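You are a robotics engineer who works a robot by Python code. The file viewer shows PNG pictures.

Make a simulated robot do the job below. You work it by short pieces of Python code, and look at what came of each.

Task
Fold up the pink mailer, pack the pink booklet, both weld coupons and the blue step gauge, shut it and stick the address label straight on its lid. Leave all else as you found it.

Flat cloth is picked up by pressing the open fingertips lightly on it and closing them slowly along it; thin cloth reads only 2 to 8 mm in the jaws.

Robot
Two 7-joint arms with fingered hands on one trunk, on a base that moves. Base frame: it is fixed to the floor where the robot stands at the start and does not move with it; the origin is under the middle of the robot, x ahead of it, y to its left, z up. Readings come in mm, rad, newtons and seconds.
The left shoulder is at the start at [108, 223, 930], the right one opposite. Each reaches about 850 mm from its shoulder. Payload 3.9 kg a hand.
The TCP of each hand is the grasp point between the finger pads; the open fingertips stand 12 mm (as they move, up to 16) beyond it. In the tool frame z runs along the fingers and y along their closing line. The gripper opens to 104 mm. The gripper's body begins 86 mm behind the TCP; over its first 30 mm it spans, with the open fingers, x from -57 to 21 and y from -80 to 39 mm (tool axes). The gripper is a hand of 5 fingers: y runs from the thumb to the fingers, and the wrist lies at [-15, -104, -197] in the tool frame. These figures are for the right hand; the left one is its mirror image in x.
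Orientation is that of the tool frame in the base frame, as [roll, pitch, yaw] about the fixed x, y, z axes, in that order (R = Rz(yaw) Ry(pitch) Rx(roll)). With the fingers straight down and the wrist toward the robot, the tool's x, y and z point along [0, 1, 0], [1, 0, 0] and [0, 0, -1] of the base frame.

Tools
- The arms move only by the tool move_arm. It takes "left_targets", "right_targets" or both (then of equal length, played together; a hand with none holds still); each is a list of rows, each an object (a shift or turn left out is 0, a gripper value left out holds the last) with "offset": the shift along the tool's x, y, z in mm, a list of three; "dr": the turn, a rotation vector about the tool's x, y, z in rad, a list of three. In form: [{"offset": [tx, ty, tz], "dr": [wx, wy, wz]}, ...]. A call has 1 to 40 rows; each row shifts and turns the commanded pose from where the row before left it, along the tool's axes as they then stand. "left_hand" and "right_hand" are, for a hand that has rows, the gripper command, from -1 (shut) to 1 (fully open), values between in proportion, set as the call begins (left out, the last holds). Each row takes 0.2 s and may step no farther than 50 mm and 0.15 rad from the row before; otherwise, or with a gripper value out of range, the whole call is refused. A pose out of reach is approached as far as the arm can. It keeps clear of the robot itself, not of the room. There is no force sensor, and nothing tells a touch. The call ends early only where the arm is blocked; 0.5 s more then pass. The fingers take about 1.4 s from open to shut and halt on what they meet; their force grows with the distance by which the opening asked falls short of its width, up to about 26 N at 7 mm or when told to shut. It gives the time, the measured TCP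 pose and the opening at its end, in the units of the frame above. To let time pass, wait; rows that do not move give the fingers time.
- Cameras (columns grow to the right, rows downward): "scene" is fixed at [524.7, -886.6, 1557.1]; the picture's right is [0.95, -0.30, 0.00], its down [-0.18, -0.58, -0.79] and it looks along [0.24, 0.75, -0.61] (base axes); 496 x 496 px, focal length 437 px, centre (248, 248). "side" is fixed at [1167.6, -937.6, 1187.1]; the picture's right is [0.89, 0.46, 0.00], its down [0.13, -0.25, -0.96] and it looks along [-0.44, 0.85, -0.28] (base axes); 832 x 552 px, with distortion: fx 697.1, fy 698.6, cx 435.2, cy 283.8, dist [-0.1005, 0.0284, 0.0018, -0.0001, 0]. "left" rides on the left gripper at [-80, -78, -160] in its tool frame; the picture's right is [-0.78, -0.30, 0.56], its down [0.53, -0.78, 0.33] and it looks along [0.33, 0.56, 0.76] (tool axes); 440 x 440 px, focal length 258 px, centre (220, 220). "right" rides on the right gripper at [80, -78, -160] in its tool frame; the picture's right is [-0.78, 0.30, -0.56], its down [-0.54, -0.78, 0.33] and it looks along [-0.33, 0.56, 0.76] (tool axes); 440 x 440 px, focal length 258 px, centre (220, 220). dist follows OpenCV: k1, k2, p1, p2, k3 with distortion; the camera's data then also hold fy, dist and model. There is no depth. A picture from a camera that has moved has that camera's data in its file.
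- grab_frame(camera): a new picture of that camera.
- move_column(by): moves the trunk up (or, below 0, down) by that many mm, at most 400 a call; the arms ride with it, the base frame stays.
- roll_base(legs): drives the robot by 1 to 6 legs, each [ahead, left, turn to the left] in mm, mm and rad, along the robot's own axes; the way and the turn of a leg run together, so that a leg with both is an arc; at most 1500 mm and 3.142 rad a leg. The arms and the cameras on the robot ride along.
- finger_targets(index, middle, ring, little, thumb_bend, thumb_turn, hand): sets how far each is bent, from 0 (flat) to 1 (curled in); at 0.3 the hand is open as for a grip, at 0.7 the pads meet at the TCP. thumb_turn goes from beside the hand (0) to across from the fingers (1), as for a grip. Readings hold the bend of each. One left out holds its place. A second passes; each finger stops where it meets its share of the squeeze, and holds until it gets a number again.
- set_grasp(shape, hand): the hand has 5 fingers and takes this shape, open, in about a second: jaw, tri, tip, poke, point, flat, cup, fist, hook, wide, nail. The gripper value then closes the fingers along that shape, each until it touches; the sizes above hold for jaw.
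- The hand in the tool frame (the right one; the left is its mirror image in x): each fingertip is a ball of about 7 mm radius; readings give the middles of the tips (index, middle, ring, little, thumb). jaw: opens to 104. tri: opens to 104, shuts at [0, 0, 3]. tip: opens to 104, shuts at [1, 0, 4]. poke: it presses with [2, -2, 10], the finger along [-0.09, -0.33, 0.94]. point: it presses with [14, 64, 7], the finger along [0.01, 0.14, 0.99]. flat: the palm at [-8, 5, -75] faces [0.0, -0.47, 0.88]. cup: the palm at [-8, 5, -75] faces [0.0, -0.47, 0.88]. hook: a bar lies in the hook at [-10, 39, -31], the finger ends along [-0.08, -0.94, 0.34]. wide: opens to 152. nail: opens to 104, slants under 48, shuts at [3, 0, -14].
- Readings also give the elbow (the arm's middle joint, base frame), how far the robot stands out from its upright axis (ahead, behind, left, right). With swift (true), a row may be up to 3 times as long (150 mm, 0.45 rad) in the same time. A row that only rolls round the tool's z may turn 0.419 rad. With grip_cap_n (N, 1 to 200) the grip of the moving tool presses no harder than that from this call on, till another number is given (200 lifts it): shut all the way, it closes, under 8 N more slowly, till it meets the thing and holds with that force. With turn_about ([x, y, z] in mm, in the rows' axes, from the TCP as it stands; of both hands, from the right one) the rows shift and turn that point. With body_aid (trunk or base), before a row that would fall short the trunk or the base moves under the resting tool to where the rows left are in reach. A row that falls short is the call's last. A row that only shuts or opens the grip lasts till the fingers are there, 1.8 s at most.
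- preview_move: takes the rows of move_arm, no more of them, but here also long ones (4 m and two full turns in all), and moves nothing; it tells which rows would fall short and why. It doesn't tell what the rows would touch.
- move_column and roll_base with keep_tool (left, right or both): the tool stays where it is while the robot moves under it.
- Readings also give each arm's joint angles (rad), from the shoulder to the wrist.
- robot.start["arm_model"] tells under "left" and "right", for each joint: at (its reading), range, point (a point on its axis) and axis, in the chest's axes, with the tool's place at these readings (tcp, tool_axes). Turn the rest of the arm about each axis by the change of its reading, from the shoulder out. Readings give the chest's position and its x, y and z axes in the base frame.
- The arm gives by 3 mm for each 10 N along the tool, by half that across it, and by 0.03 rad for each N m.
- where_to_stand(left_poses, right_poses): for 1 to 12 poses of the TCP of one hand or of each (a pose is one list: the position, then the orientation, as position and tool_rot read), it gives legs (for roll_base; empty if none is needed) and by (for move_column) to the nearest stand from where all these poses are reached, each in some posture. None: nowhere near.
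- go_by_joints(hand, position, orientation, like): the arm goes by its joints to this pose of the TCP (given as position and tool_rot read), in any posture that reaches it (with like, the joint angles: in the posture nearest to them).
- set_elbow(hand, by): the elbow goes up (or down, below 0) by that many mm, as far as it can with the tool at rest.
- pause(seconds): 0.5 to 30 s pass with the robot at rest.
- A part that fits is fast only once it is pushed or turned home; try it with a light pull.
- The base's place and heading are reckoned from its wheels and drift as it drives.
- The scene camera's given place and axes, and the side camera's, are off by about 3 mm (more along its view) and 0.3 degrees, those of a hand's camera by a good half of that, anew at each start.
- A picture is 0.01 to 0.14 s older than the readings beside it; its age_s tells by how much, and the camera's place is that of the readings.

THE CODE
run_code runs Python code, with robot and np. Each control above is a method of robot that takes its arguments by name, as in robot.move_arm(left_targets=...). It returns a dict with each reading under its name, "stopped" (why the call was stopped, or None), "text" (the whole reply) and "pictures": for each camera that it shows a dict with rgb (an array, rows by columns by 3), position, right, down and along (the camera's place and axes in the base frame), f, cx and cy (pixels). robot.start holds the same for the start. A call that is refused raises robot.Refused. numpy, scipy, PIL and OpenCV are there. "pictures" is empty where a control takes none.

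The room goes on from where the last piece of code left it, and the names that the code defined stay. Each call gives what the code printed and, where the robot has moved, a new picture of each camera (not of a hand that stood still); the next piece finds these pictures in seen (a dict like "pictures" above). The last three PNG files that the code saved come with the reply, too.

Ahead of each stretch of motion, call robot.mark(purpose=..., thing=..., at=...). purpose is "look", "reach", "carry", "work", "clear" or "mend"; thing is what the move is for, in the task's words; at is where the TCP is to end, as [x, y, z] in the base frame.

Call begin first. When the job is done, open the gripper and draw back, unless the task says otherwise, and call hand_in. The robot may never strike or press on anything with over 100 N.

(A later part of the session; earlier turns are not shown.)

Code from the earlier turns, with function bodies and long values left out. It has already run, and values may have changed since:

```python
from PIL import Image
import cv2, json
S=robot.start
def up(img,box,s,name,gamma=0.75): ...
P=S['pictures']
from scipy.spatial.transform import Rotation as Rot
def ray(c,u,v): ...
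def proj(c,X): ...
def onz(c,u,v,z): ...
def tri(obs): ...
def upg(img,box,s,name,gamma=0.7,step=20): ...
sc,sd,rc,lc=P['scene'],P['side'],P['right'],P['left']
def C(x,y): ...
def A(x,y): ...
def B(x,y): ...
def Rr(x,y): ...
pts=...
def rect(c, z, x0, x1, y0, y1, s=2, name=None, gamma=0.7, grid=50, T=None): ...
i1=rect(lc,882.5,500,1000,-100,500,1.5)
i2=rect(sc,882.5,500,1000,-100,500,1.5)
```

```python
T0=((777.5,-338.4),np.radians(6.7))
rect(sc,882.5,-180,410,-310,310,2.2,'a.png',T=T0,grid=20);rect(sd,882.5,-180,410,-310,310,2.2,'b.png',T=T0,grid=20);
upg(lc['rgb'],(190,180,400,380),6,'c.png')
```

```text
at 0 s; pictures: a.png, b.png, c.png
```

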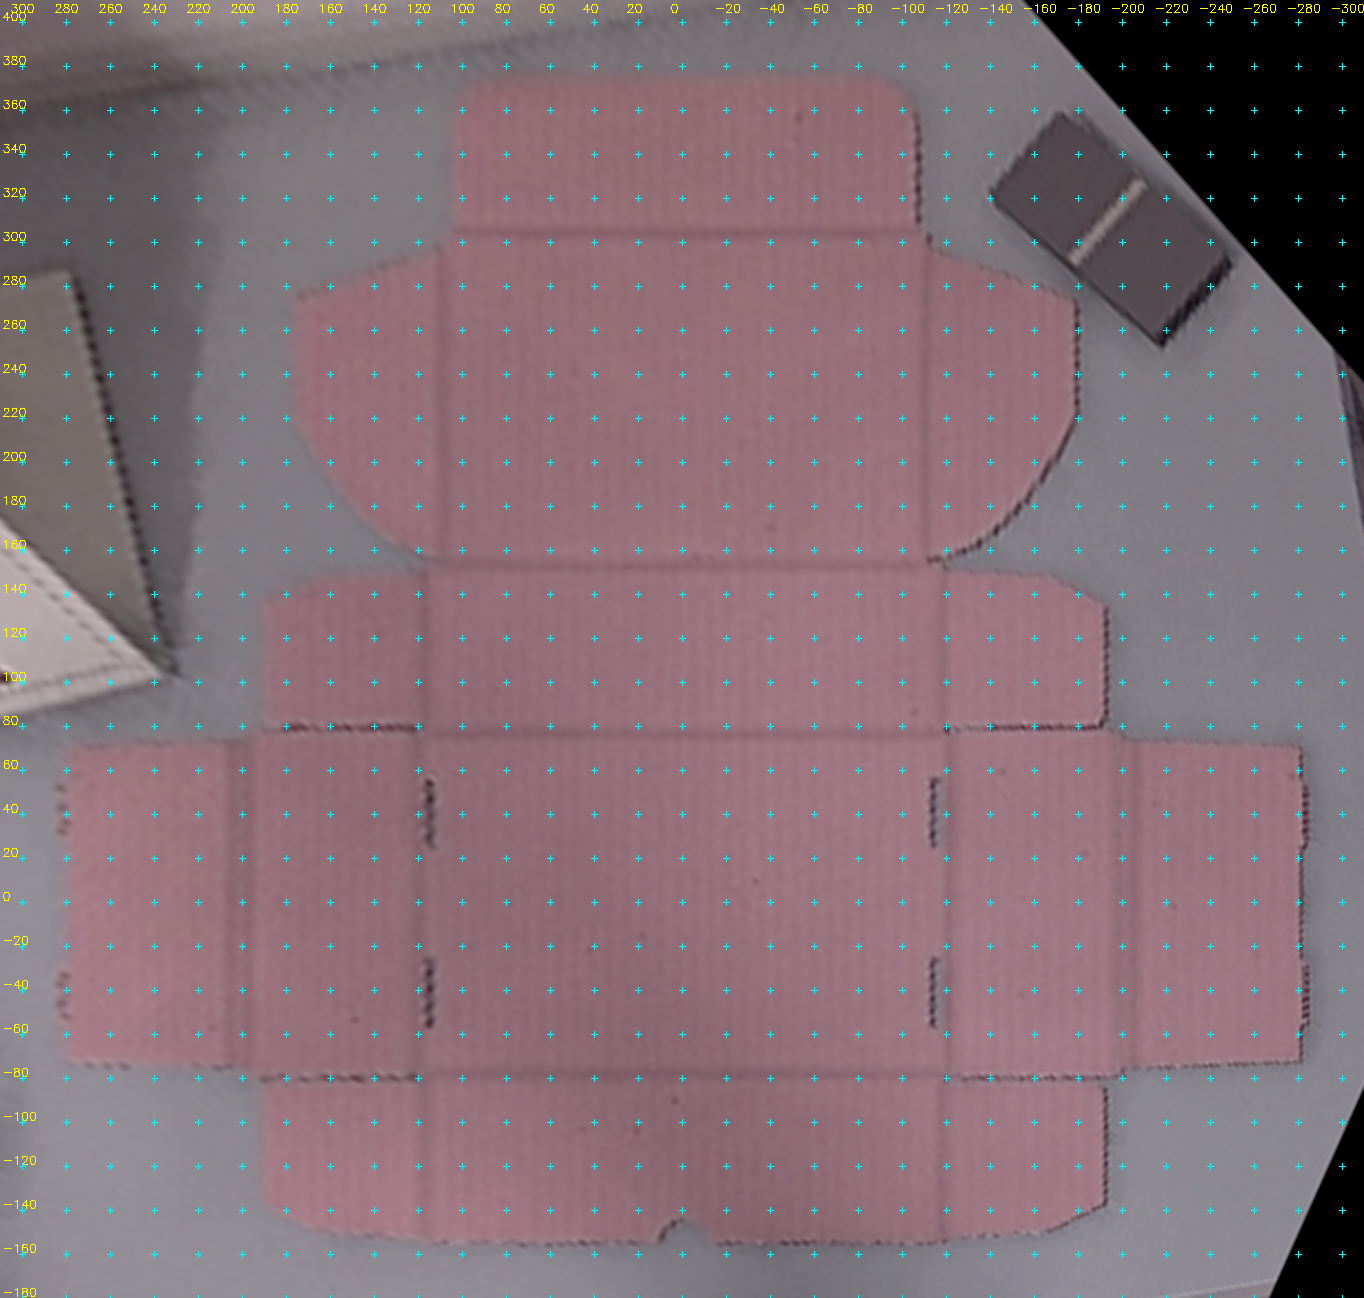

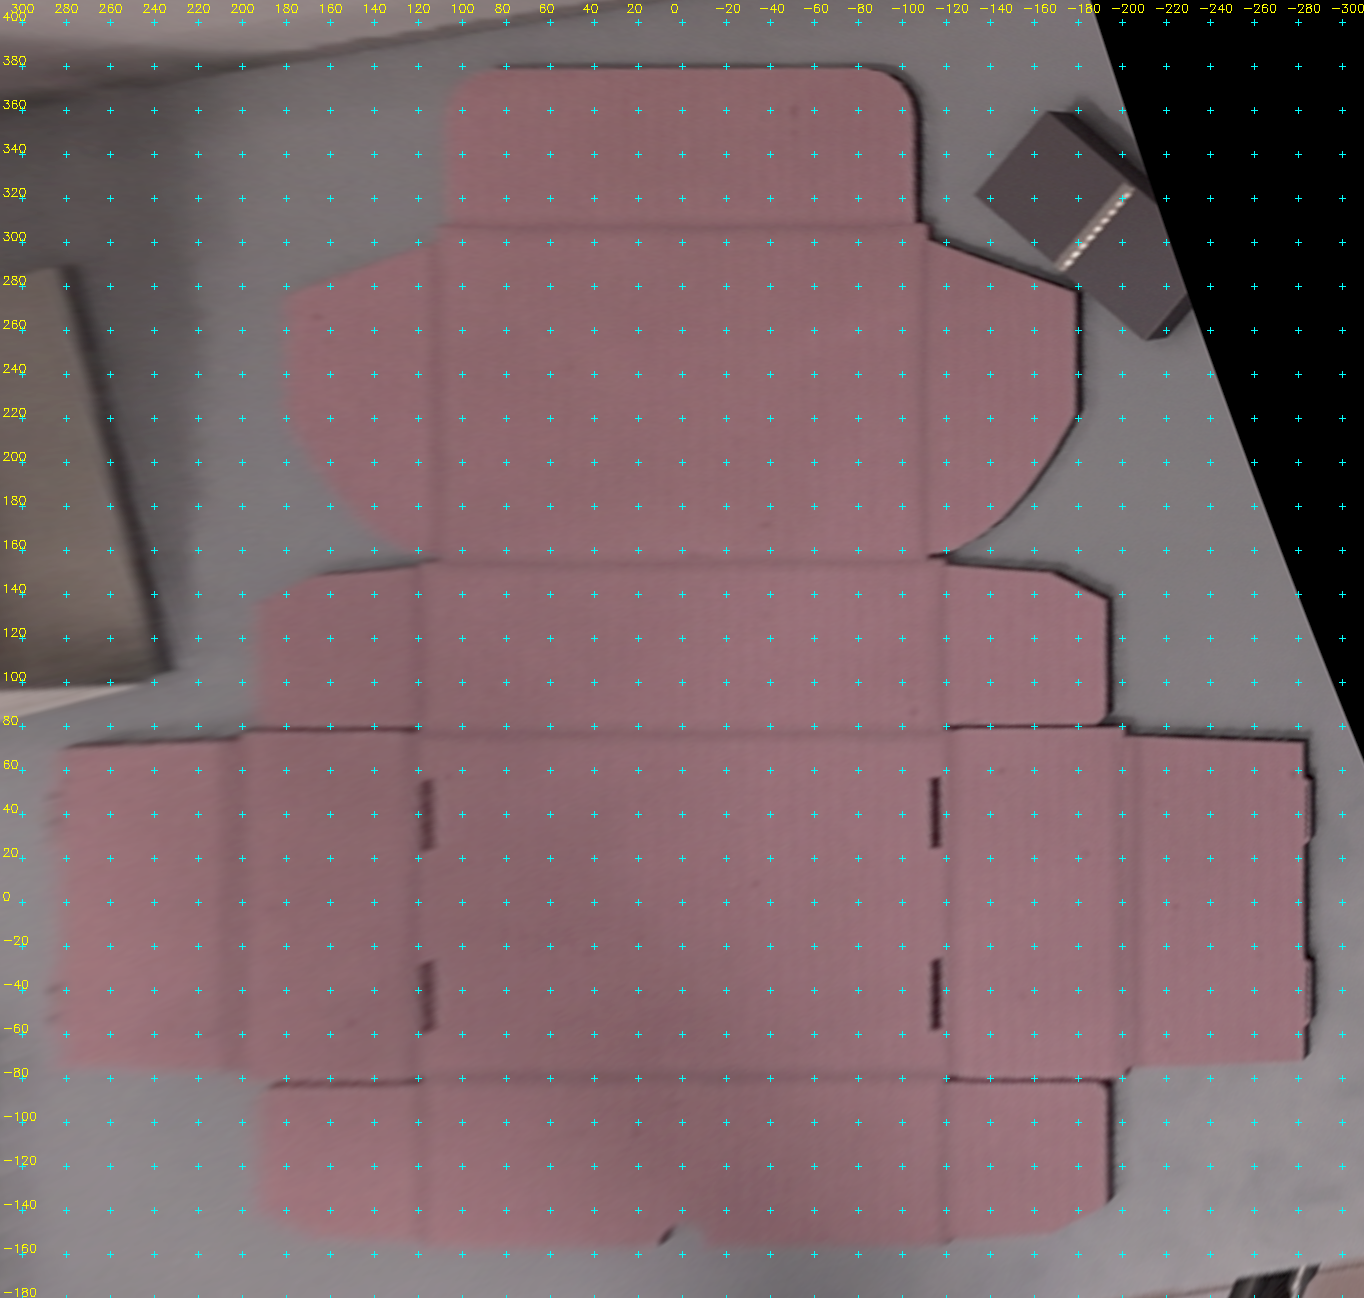

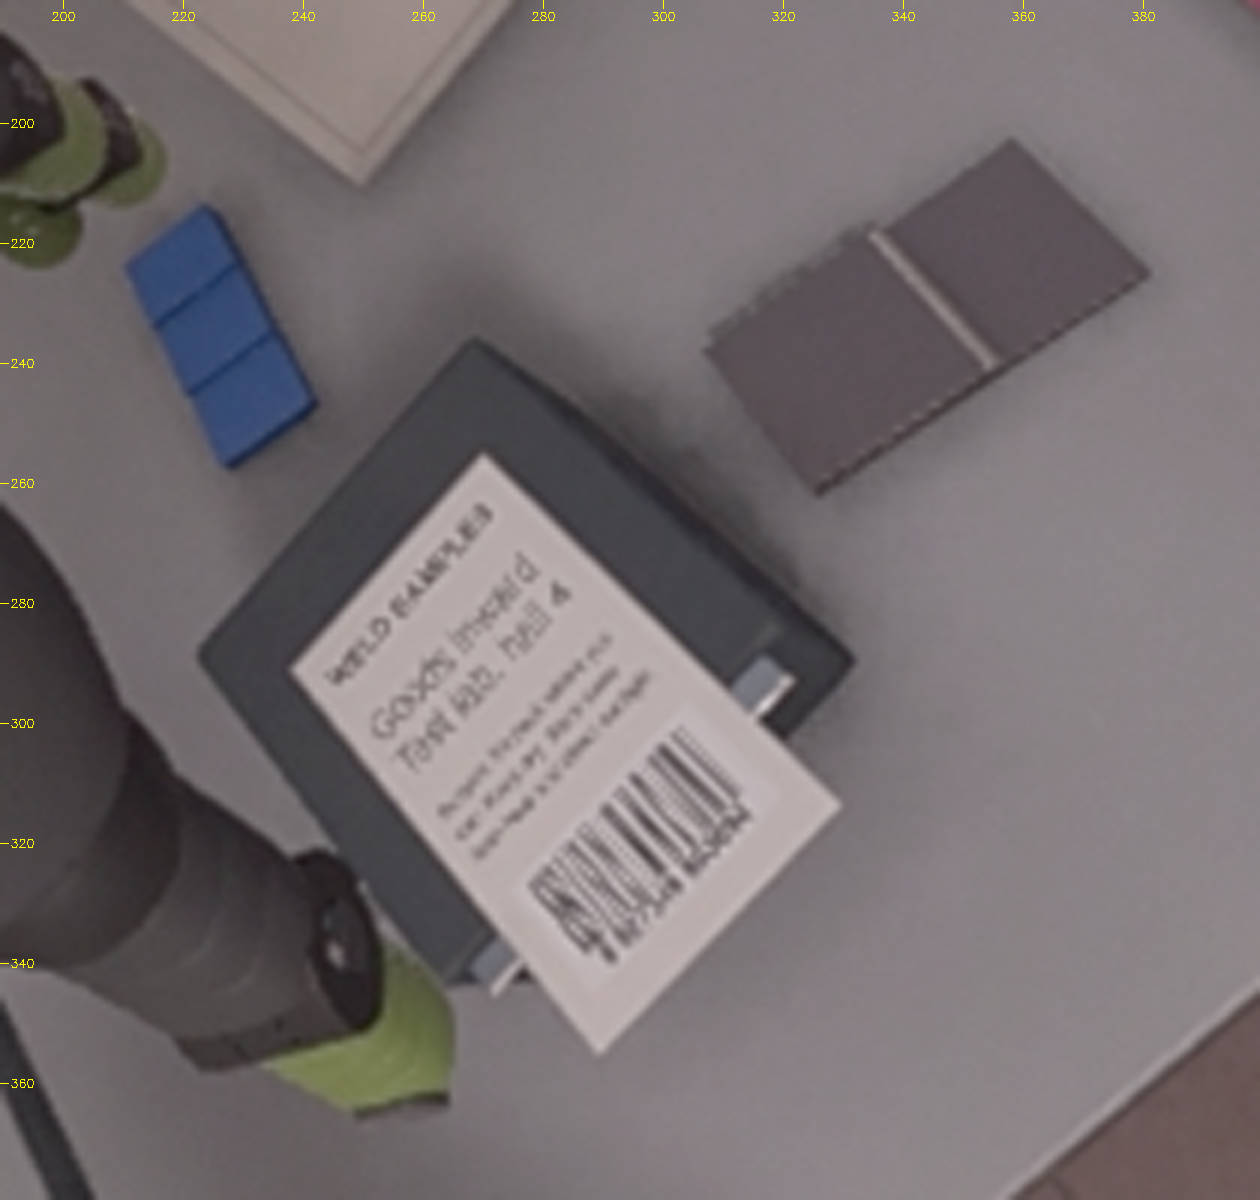

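```python
upg(sd['rgb'],(170,0,470,160),5,'a.png',gamma=.5)
upg(sc['rgb'],(0,180,300,496),4,'b.png',gamma=.5)
upg(sd['rgb'],(0,0,400,500),2.5,'c.png',gamma=.5)
for z in (150,200,250,300):
    print(z,[onz(sc,u,v,z).round()[:2] for u,v in [(5,380),(45,378),(75,390),(90,420),(93,450),(80,485)]])
print(onz(sc,267,496,880),onz(sc,75,203,880),onz(sc,170,347,880))
print(onz(sc,380,496,880),onz(sc,496,406,880))
```

```text
150 [array([-51., 343.]), array([ 93., 307.]), array([202., 218.]), array([251.,  76.]), array([258., -38.]), array([ 215., -140.])]
200 [array([-30., 299.]), array([108., 265.]), array([213., 179.]), array([261.,  42.]), array([267., -68.]), array([ 226., -167.])]
250 [array([-10., 256.]), array([124., 222.]), array([225., 139.]), array([271.,   8.]), array([276., -98.]), array([ 237., -193.])]
300 [array([ 11., 212.]), array([139., 180.]), array([236., 100.]), array([280., -26.]), array([ 286., -128.]), array([ 248., -220.])]
[ 636.00262537 -625.66899083  880.        ] [370.77904823 301.01333078 880.        ] [ 546.63221797 -309.62808889  880.        ]
[ 793.27828521 -675.23605243  880.        ] [1061.14310872 -606.40285313  880.        ]
at 0 s; pictures: a.png, b.png, c.png
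```

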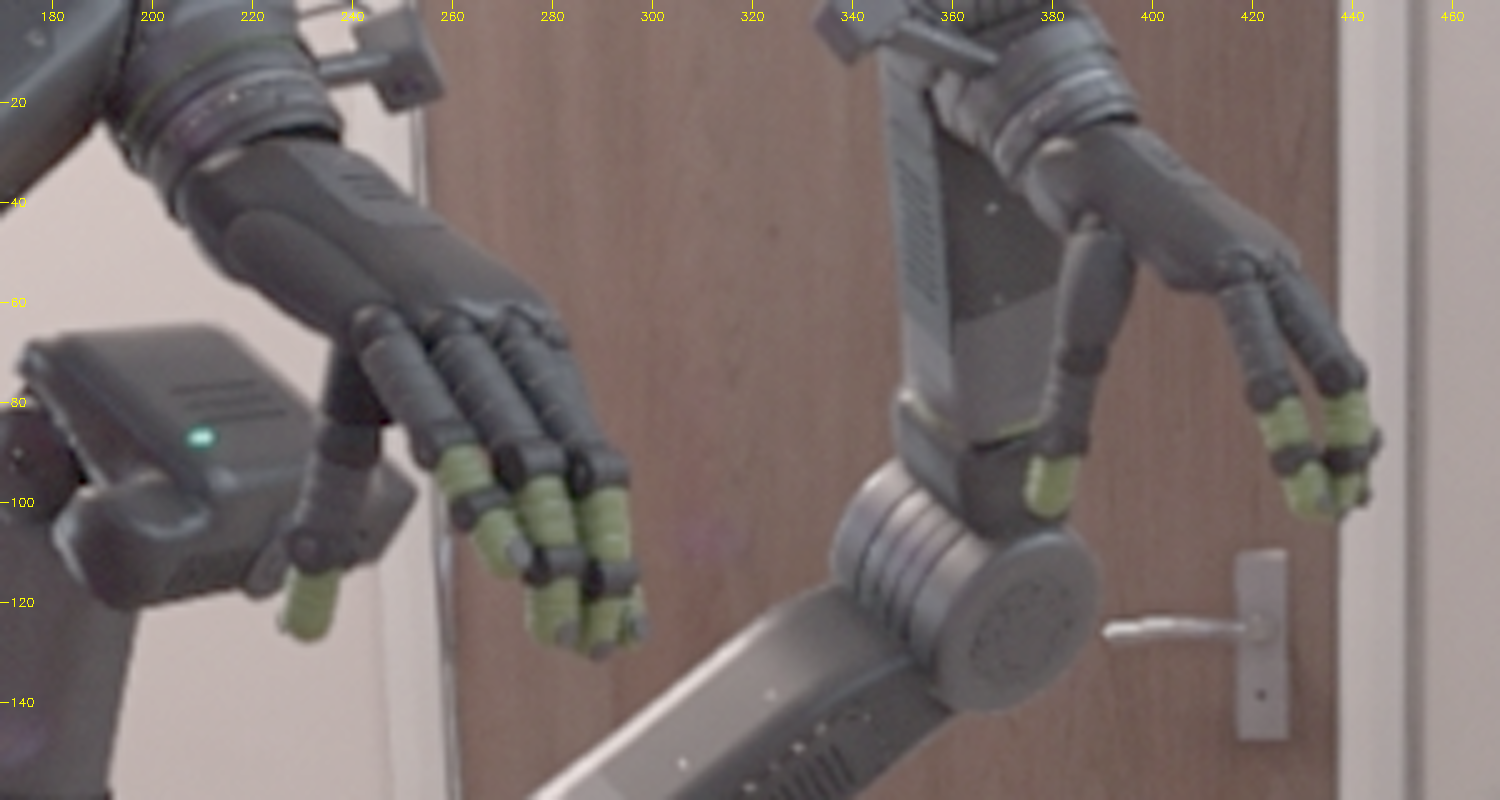

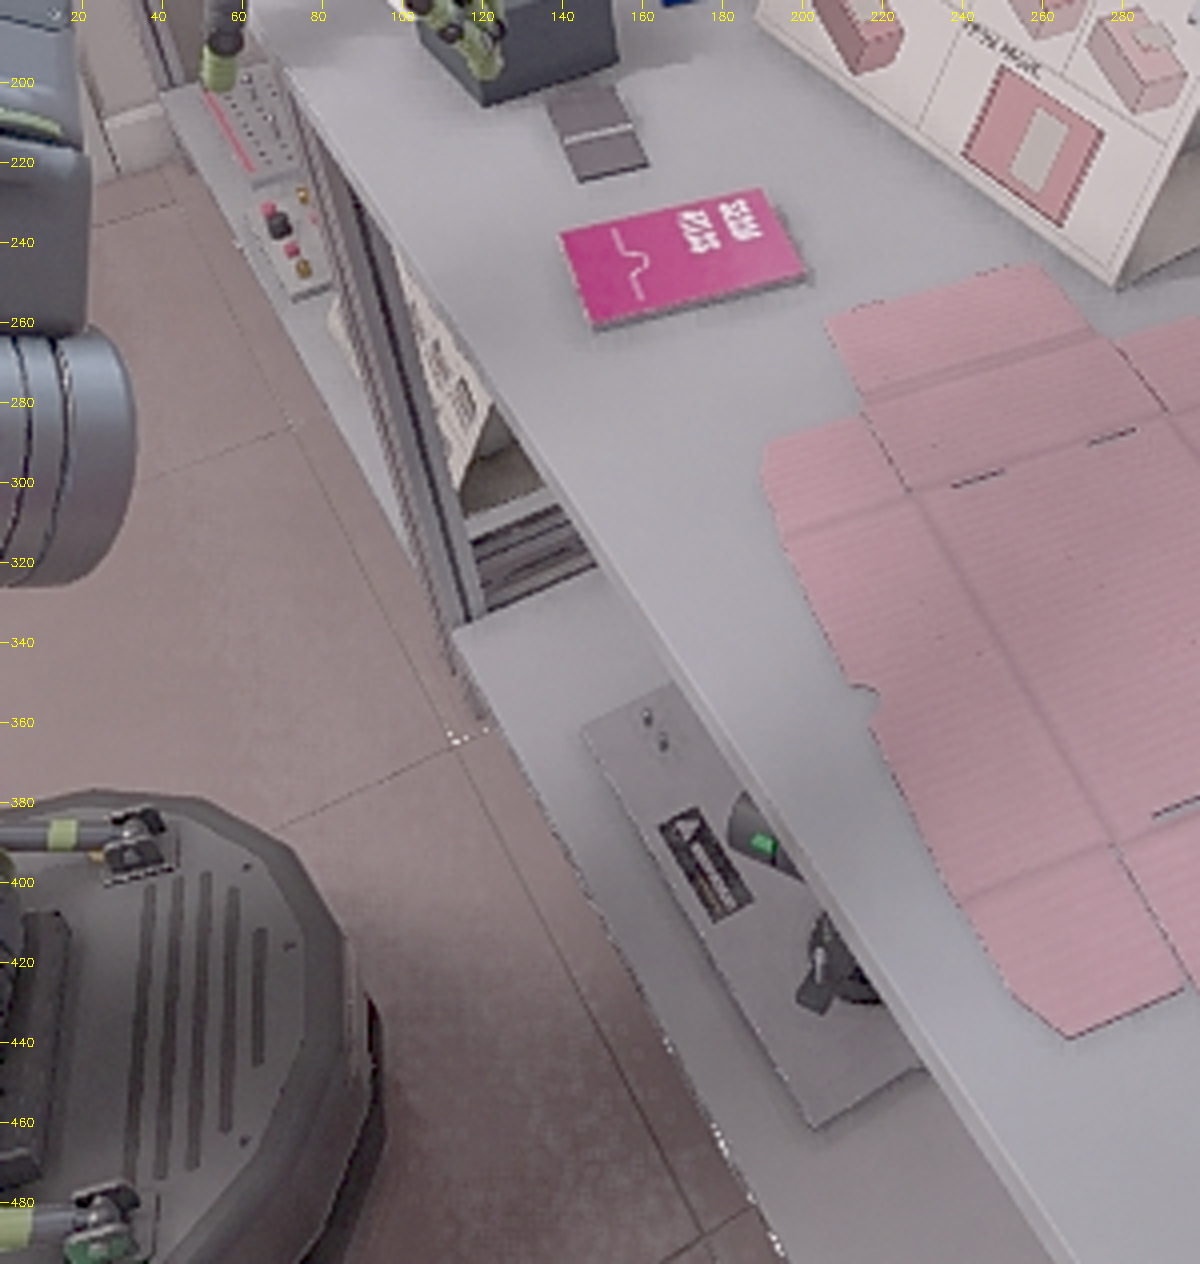

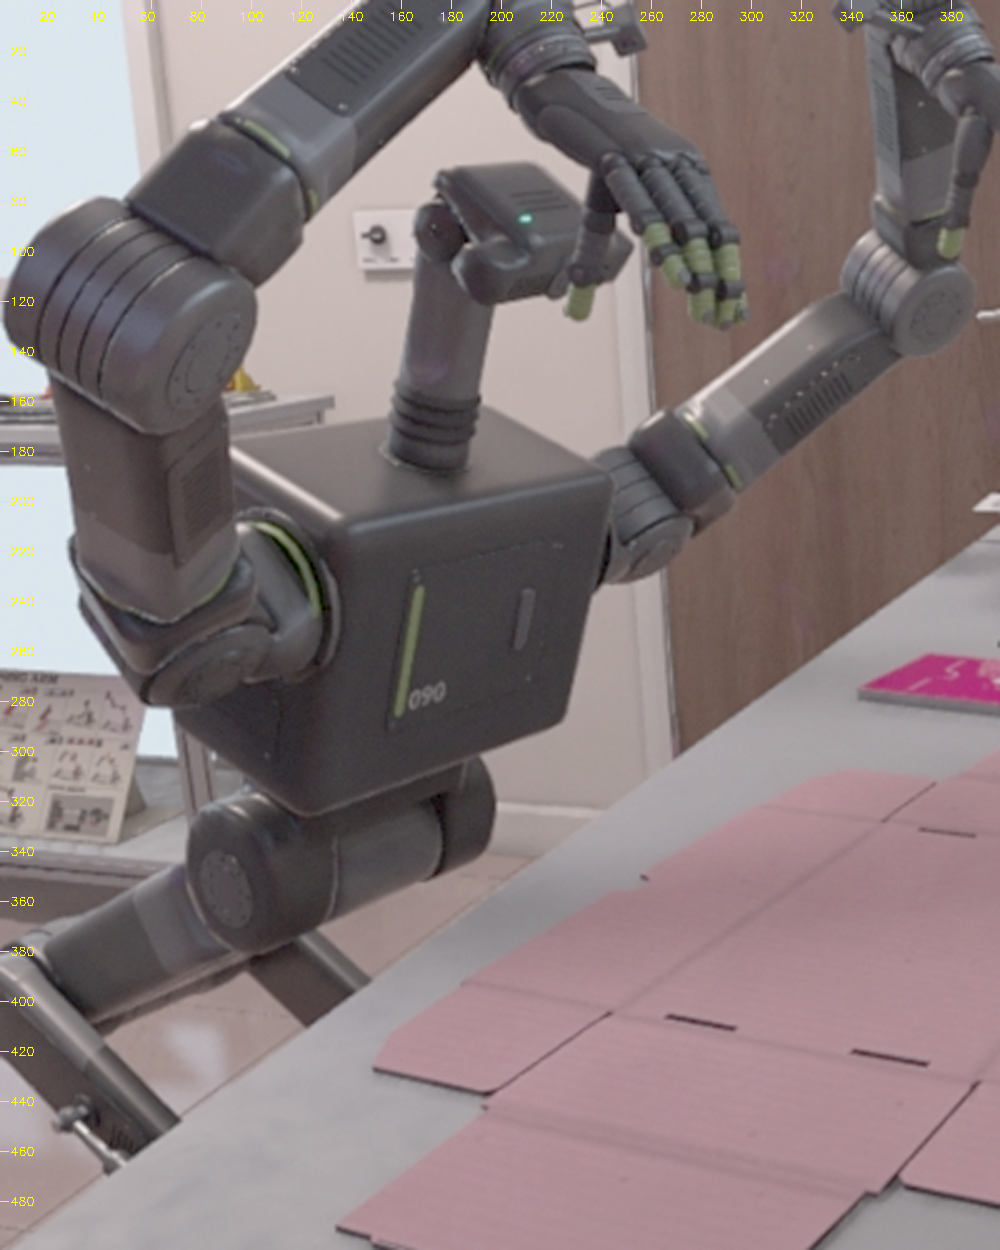

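```python
import time
TZ=880.5
box={'o':np.array([776.5,-338.5,TZ]),'a':np.radians(6.7)}
def Rz(a): return Rot.from_euler('z',a).as_matrix()
def W(u,v,w): return box['o']+Rz(box['a'])@np.array([u,v,w],float)
def Bx(X): return (np.asarray(X,float)-box['o'])@Rz(box['a'])
R0=np.array([[0,1,0],[1,0,0],[0,0,-1.]]).T
def ori(yaw=0,tilt=0,roll=0,absol=False):
    # yaw: heading of tool y from box u (deg, +left); tilt: fingers swing forward (+); roll: about heading axis (+ = wrist leans right)
    a=np.radians(yaw)+(0 if absol else box['a'])
    return Rz(a)@Rot.from_euler('x',np.radians(roll)).as_matrix()@Rot.from_euler('y',-np.radians(tilt)).as_matrix()@R0
def rpy(R): return Rot.from_matrix(R).as_euler('xyz')
def fromrpy(e): return Rot.from_euler('xyz',e).as_matrix()
last=dict(S)
def meas(h,r=None):
    r=r or last
    return np.array(r[h+'_position'],float),fromrpy(r[h+'_tool_rot'])
cmd={h:meas(h) for h in('left','right')}
AM=S['arm_model']
def fk(h,q):
    m=AM[h];R=np.eye(3);t=np.zeros(3);pts=[];axs=[]
    for i in range(7):
        p=np.array(m['point'][i]);a=np.array(m['axis'][i]);a=a/np.linalg.norm(a)
        pts.append(R@p+t);axs.append(R@a)
        Ri=Rot.from_rotvec(a*(q[i]-m['at'][i])).as_matrix()
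        t=R@(p-Ri@p)+t;R=R@Ri
    return R@np.array(m['tcp'])+t,R@np.array(m['tool_axes']).T,np.array(pts),np.array(axs)
def chest(r=None):
    r=r or last
    return np.array(r['chest position']),np.array(r['chest axes']).T
for h in cmd:
    p,R,pts,_=fk(h,last[h+'_joint angles']);c,Rc=chest()
    print(h,c+Rc@p,meas(h)[0]); print((pts@Rc.T+c).round())
    print(np.linalg.norm(pts[3]-pts[1]),np.linalg.norm(pts[5]-pts[3]))
def P6(p,R): return list(map(float,p))+list(map(float,rpy(R)))
print(robot.where_to_stand(left_poses=[P6(W(0,70,10),ori(-90)),P6(W(-60,200,15),ori(-60,25))],right_poses=[P6(W(-140,-50,20),ori(20,25)),P6(W(205,-150,20),ori(45,25)),P6(W(0,-260,20),ori(90,25))])['text'])
```

```text
left [ 489.88567839  258.43231599 1163.06000266] [ 492.6  260.2 1159.9]
[[ 109.  153.  931.]
 [ 109.  222.  930.]
 [ 160.  288.  983.]
 [ 282.  427. 1120.]
 [ 322.  389. 1202.]
 [ 385.  273. 1360.]
 [ 418.  273. 1316.]]
328.24687500761144 303.05032578120984
right [ 450.62827486 -114.822401   1134.0619518 ] [ 452.4 -113.5 1131.1]
[[ 109. -154.  930.]
 [ 109. -224.  931.]
 [ 171. -271.  991.]
 [ 315. -365. 1143.]
 [ 333. -297. 1212.]
 [ 346. -130. 1331.]
 [ 379. -130. 1287.]]
328.23025536111663 303.0114193214974
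legs: [[300.0, -525.0, 0.0], [0.0, 0.0, 0.262]]
by: 100.0
at 0 s; pictures: scene, side
```

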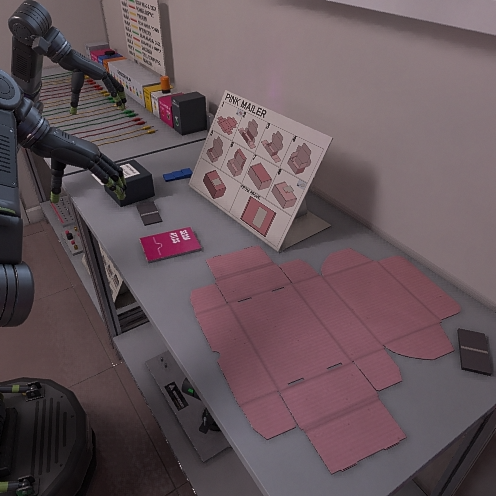

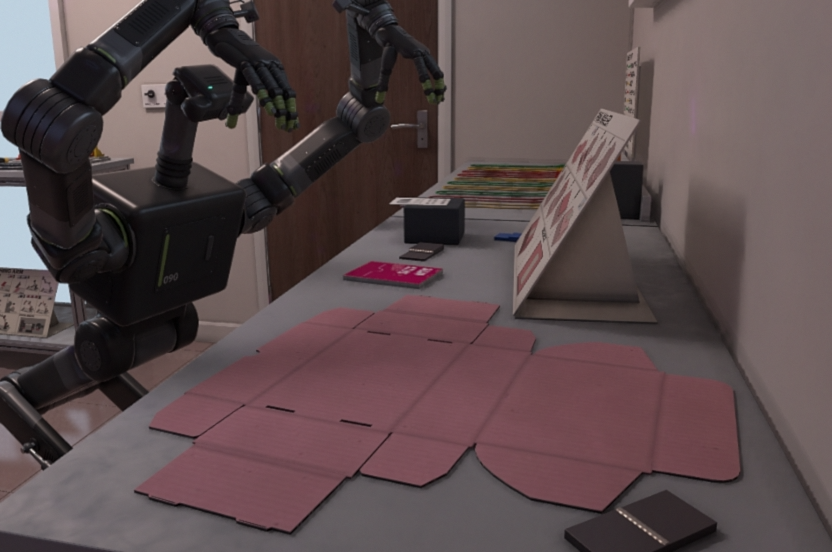

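```python
def upd(r,show=True):
    global last
    last=dict(last); last.update({k:v for k,v in r.items() if k not in('pictures',)})
    if show:
        print('t',r.get('time_s'),'stopped:',r.get('stopped'))
        for h in('left','right'):
            p,R=meas(h); cp,cR=cmd[h]
            print(h,'box',Bx(p).round(1),'err(box)',((p-cp)@Rz(box['a'])).round(1),'rot',np.degrees(Rot.from_matrix(cR.T@R).magnitude()).round(1),'w',last[h+'_width'],'q',np.round(last[h+'_joint angles'],2),'elb',np.round(last[h+'_elbow']))
    return r
def resync(hs=('left','right')):
    for h in hs: cmd[h]=meas(h)
robot.mark(purpose='reach',thing='pink mailer',at=[452,-113,1131])
r=upd(robot.move_column(by=220,keep_tool='both'))
print(r['text'])
```

```text
t 3.9 stopped: None
left box [-213.2  627.5  278.1] err(box) [-1.  -0.3 -1.3] rot 0.2 w 103.8 q [ 2.01  1.   -1.52  1.86  1.41 -1.47  0.86] elb [ 198.  488. 1259.]
right box [-295.6  261.1  250. ] err(box) [ 0.1 -0.2 -0.6] rot 0.1 w 103.6 q [ 2.    0.69 -1.53  2.01 -1.8   1.54 -1.82] elb [ 267. -418. 1282.]
time_s: 3.9
left_position: [491.6, 259.8, 1158.6]
left_tool_rot: [-3.138, 0.001, 1.571]
left_width: 103.8
left_shape: jaw
left_bend: [0.3, 0.3, 0.3, 0.3, 0.3, 0.97]
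left_fingertips: [[-5.9, 58.4, 2.5], [11.5, 59.3, 3.4], [27.8, 59.3, 0.6], [43.1, 56.7, -19.4], [-0.7, -59.4, 2.1]]
left_joint angles: [2.011, 1.004, -1.515, 1.855, 1.407, -1.468, 0.859]
left_elbow: [197.5, 488.4, 1259.2]
right_position: [452.5, -113.7, 1130.5]
right_tool_rot: [-3.138, 0.001, 1.572]
right_width: 103.6
right_shape: jaw
right_bend: [0.3, 0.3, 0.3, 0.3, 0.3, 0.97]
right_fingertips: [[5.9, 58.7, 2.7], [-10.7, 59.0, 3.0], [-28.4, 59.4, -0.8], [-43.0, 57.2, -18.8], [-0.1, -59.4, 2.1]]
right_joint angles: [1.995, 0.691, -1.531, 2.012, -1.799, 1.545, -1.82]
right_elbow: [267.2, -418.3, 1282.2]
trunk travel left (down, up): [-295.0, 96.0]
robot x, y, heading: [2.7, 1.0, 0.002]
stands out: [568.0, 369.0, 558.0, 479.0]
chest position: [-18.3, 1.0, 1179.6]
chest axes: [[0.9994, 0.0, -0.0354], [0.0, 1.0, -0.0006], [0.0354, 0.0006, 0.9994]]
at 4 s; pictures: scene, side
```

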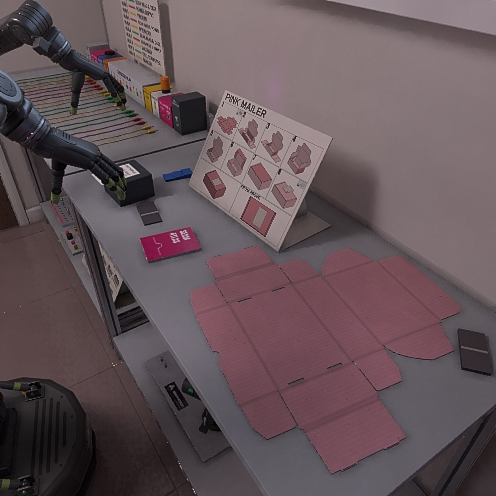

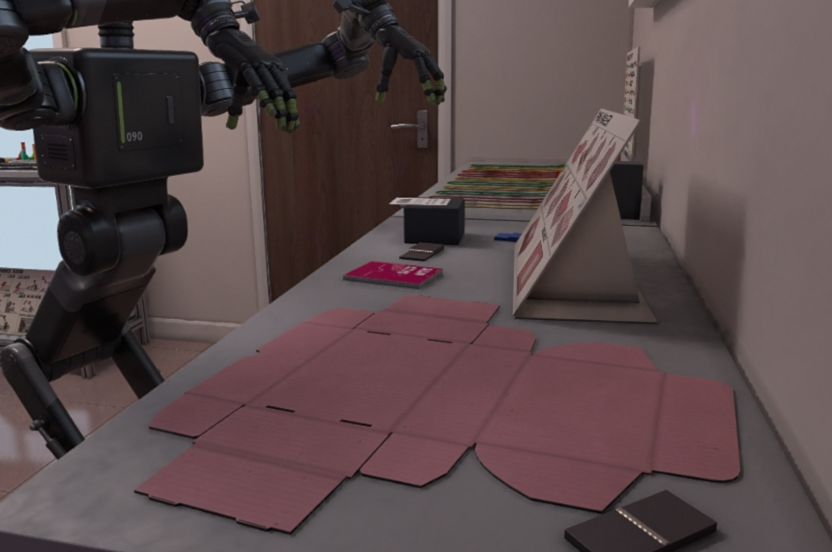

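```python
n=np.array([0.9614,0.2751,0])
print('leg foot',onz(sc,120,359,0).round(),onz(sc,120,359,0)@n)
for z in (150,200,250,300,350):
    print(z,[(onz(sc,u,v,z).round(),round(onz(sc,u,v,z)@n)) for u,v in [(113,337),(196,495)]])
upg(sd['rgb'],(330,185,550,300),6,'a.png',step=10)
upg(sc['rgb'],(85,150,215,270),9,'b.png',step=10)
```

```text
leg foot [355. 440.   0.] 462.70003002924534
150 [(array([353., 436., 150.]), 459), (array([ 551., -277.,  150.]), 454)]
200 [(array([359., 389., 200.]), 452), (array([ 550., -298.,  200.]), 447)]
250 [(array([365., 342., 250.]), 445), (array([ 549., -320.,  250.]), 440)]
300 [(array([371., 295., 300.]), 438), (array([ 548., -342.,  300.]), 433)]
350 [(array([377., 248., 350.]), 431), (array([ 547., -363.,  350.]), 426)]
at 4 s; pictures: a.png, b.png
```

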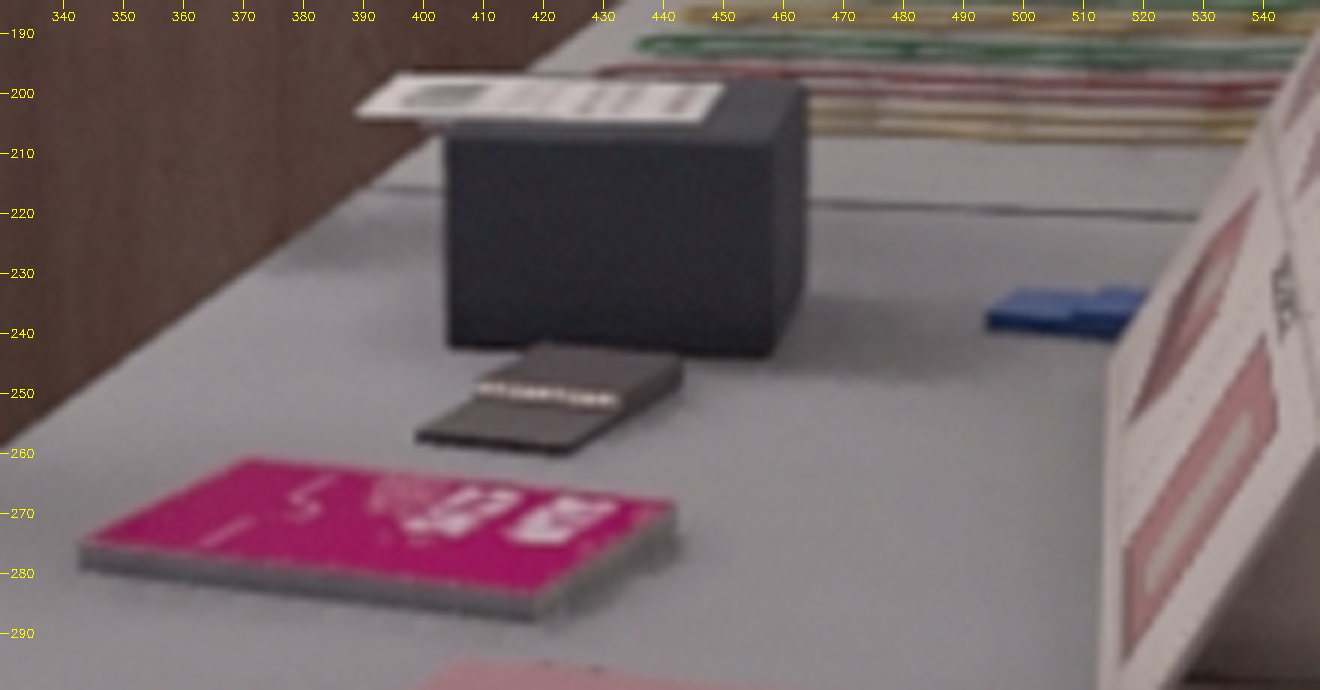

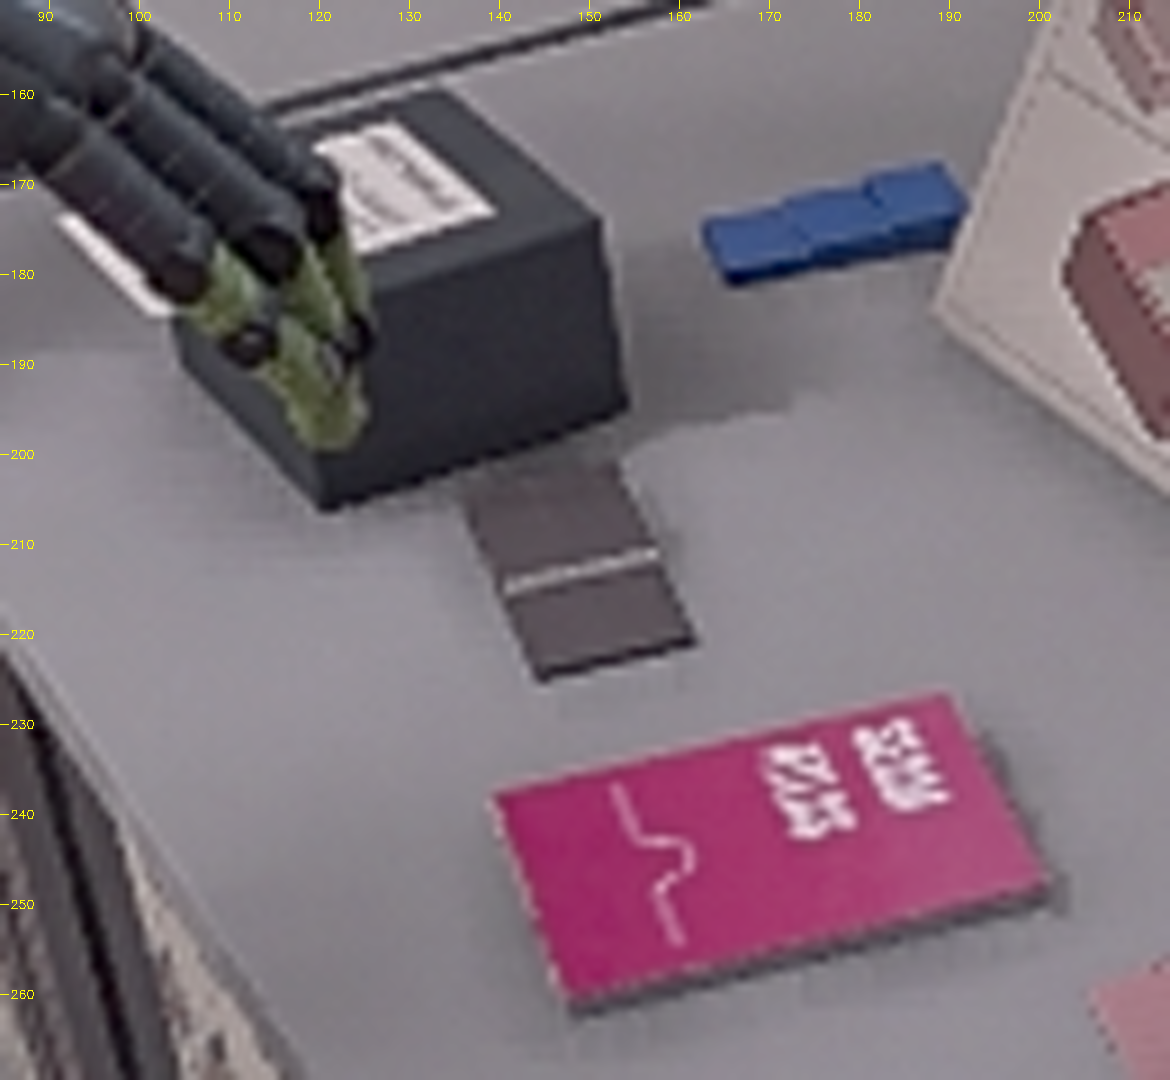

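```python
def leg_to(x,y,th):
    x0,y0,t0=last['robot x, y, heading']; d=th-t0
    v=np.array([x-x0,y-y0,0])@Rz(t0+d/2)
    k=1 if abs(d)<1e-6 else (d/2)/np.sin(d/2)
    return [float(v[0]*k),float(v[1]*k),float(d)]
st=W(-535,0,0); L=leg_to(st[0],st[1],box['a']); print(st,L)
robot.mark(purpose='reach',thing='pink mailer',at=W(-85,-115,250).tolist())
r=robot.roll_base(legs=[L]); upd(r,False); resync(); upd(r); print(r['robot x, y, heading'],r['chest position'])
```

```text
[ 245.1537025  -400.91884435  880.5       ] [218.2577896833814, -415.8470884049275, 0.11493705988362007]
t 7.4 stopped: None
left box [-44.6 262.1 280.1] err(box) [0. 0. 0.] rot 0.0 w 103.8 q [ 2.01  1.   -1.52  1.86  1.41 -1.47  0.86] elb [ 381.  111. 1259.]
right box [ -86.5 -110.7  251.7] err(box) [0. 0. 0.] rot 0.0 w 103.6 q [ 2.    0.69 -1.53  2.01 -1.8   1.55 -1.82] elb [ 555. -784. 1282.]
[245.3, -396.1, 0.119] [224.3, -399.8, 1180.8]
at 7 s; pictures: scene, right, left, side
```

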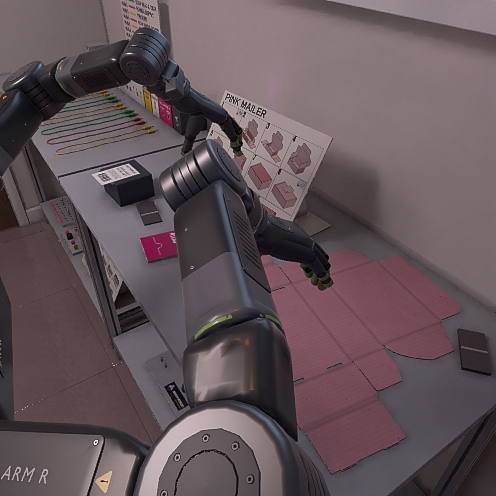

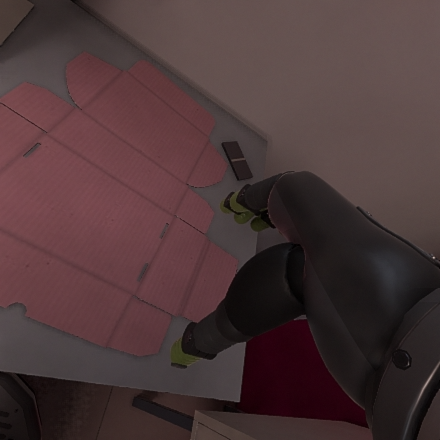

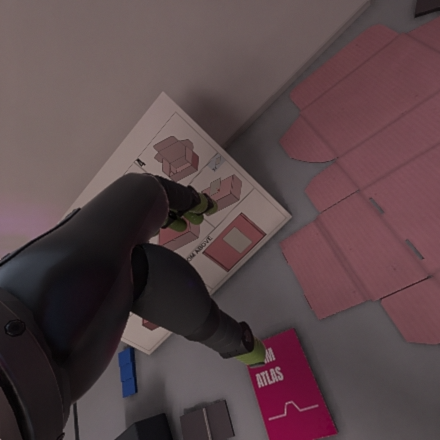

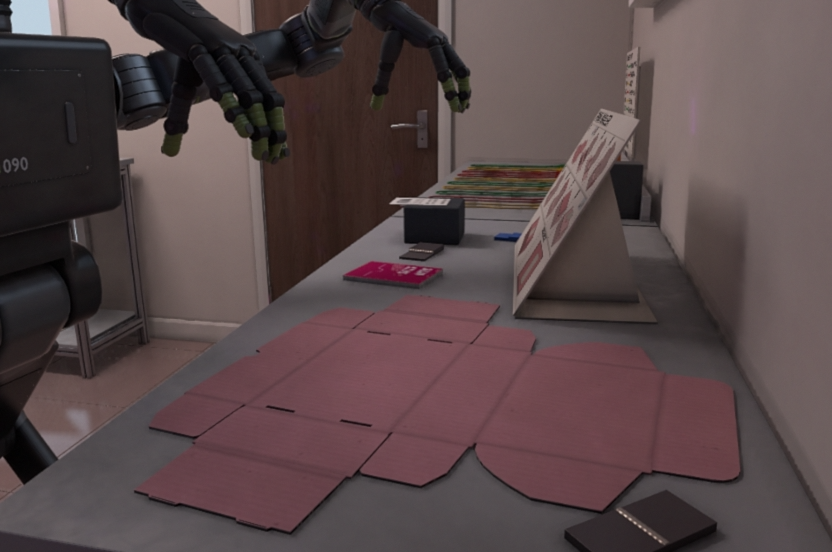

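```python
TH=2.0
# flat polygons in box frame (origin = floor centre)
D2=77.5
def mir(p): return [(u,-v) for u,v in p]
PAN={}
PAN['base']=(None,None,[(-D2,-121.5),(-D2,121.5),(D2,121.5),(D2,-121.5)])
PAN['front']=('base',((-D2,0),(0,1)),[(-D2,-118),(-154,-118),(-154,-11),(-144,0),(-154,11),(-154,118),(-D2,118)])
PAN['back']=('base',((D2,0),(0,-1)),[(D2,-118),(154.5,-118),(154.5,118),(D2,118)])
PAN['lid']=('back',((154.5,0),(0,-1)),[(154.5,-111),(307,-111),(307,111),(154.5,111)])
PAN['tuck']=('lid',((307,0),(0,-1)),[(307,-107),(358,-107),(373,-101),(379,-87),(379,87),(373,101),(358,107),(307,107)])
for s,nm in((1,'L'),(-1,'R')):
    f=(lambda p:p) if s==1 else mir
    PAN['ft'+nm]=('front',((0,118*s),(s,0)),f([(-80.5,118),(-80.5,193),(-135,193),(-149,168),(-152,118)]))
    PAN['bt'+nm]=('back',((0,118*s),(s,0)),f([(81,118),(81,193),(138,193),(150,168),(152,118)]))
    PAN['out'+nm]=('base',((0,121.5*s),(s,0)),f([(-78.5,121.5),(-78.5,199),(78.5,199),(78.5,121.5)]))
    PAN['rim'+nm]=('out'+nm,((0,199*s),(s,0)),f([(-75,199),(-75,206),(75,206),(75,199)]))
    PAN['in'+nm]=('rim'+nm,((0,206*s),(s,0)),f([(-75,206),(-72,282),(-56,282),(-54,285.5),(-27,285.5),(-25,282),(25,282),(27,285.5),(54,285.5),(56,282),(72,282),(75,206)]))
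    PAN['wing'+nm]=('lid',((0,111*s),(s,0)),f([(157,111),(159,122),(168,139),(188,159),(224,180),(277,180),(301,111)]))
def panT(name,ang):
    par,hg,_=PAN[name]
    if par is None: return np.eye(3),np.zeros(3)
    R,t=panT(par,ang); p=np.array([*hg[0],TH/2]); a=np.array([*hg[1],0.])
    Ri=Rot.from_rotvec(a*np.radians(ang.get(name,0))).as_matrix()
    return R@Ri,R@(p-Ri@p)+t
def ppt(name,ang,u,v,w=TH):
    R,t=panT(name,ang); return R@np.array([u,v,w])+t
def poly(name,ang,w=TH): return np.array([ppt(name,ang,u,v,w) for u,v in PAN[name][2]])
def overlay(c,ang,name=None,s=3,crop=None,gamma=.6,bx=None,extra=(),only=None):
    bx=bx or box
    im=c['rgb']; x0,y0,x1,y1=crop or (0,0,im.shape[1],im.shape[0])
    im=((im[y0:y1,x0:x1]/255.)**gamma*255).astype(np.uint8)
    im=cv2.resize(im,None,fx=s,fy=s,interpolation=cv2.INTER_CUBIC)
    for k in PAN:
        if ang is None or (only and k not in only): continue
        Q=poly(k,ang)@Rz(bx['a']).T+bx['o']
        for i in range(len(Q)):
            seg=np.linspace(Q[i-1],Q[i],12)
            seg=seg[(seg-np.array(c['position']))@np.array(c['along'])>20]
            if len(seg)<2: continue
            uv=(proj(c,seg)-[x0,y0]+.5)*s
            if np.abs(uv).max()>2e4: continue
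            cv2.polylines(im,[np.round(uv*8).astype(np.int32)],False,(0,255,0),1,cv2.LINE_AA,3)
    for X,rad in extra:
        z=(np.array(X)-c['position'])@np.array(c['along'])
        if z>10:
            uv=(proj(c,X)-[x0,y0]+.5)*s
            cv2.circle(im,tuple(np.round(uv).astype(int).tolist()),max(1,int(rad*c['f']/z*s)),(255,255,0),1,cv2.LINE_AA)
    if name: Image.fromarray(im).save(name)
    return im
def tips(h):
    p,R=meas(h); return np.array(last[h+'_fingertips'])@R.T+p
def tipx(): return [(x,7) for h in('left','right') for x in tips(h)]
P1=dict(seen)
overlay(seen['right'],{},'a.png',3,extra=tipx());overlay(seen['left'],{},'b.png',3,extra=tipx());overlay(seen['side'],{},'c.png',2,extra=tipx());
```

```text
at 7 s; pictures: a.png, b.png, c.png
```

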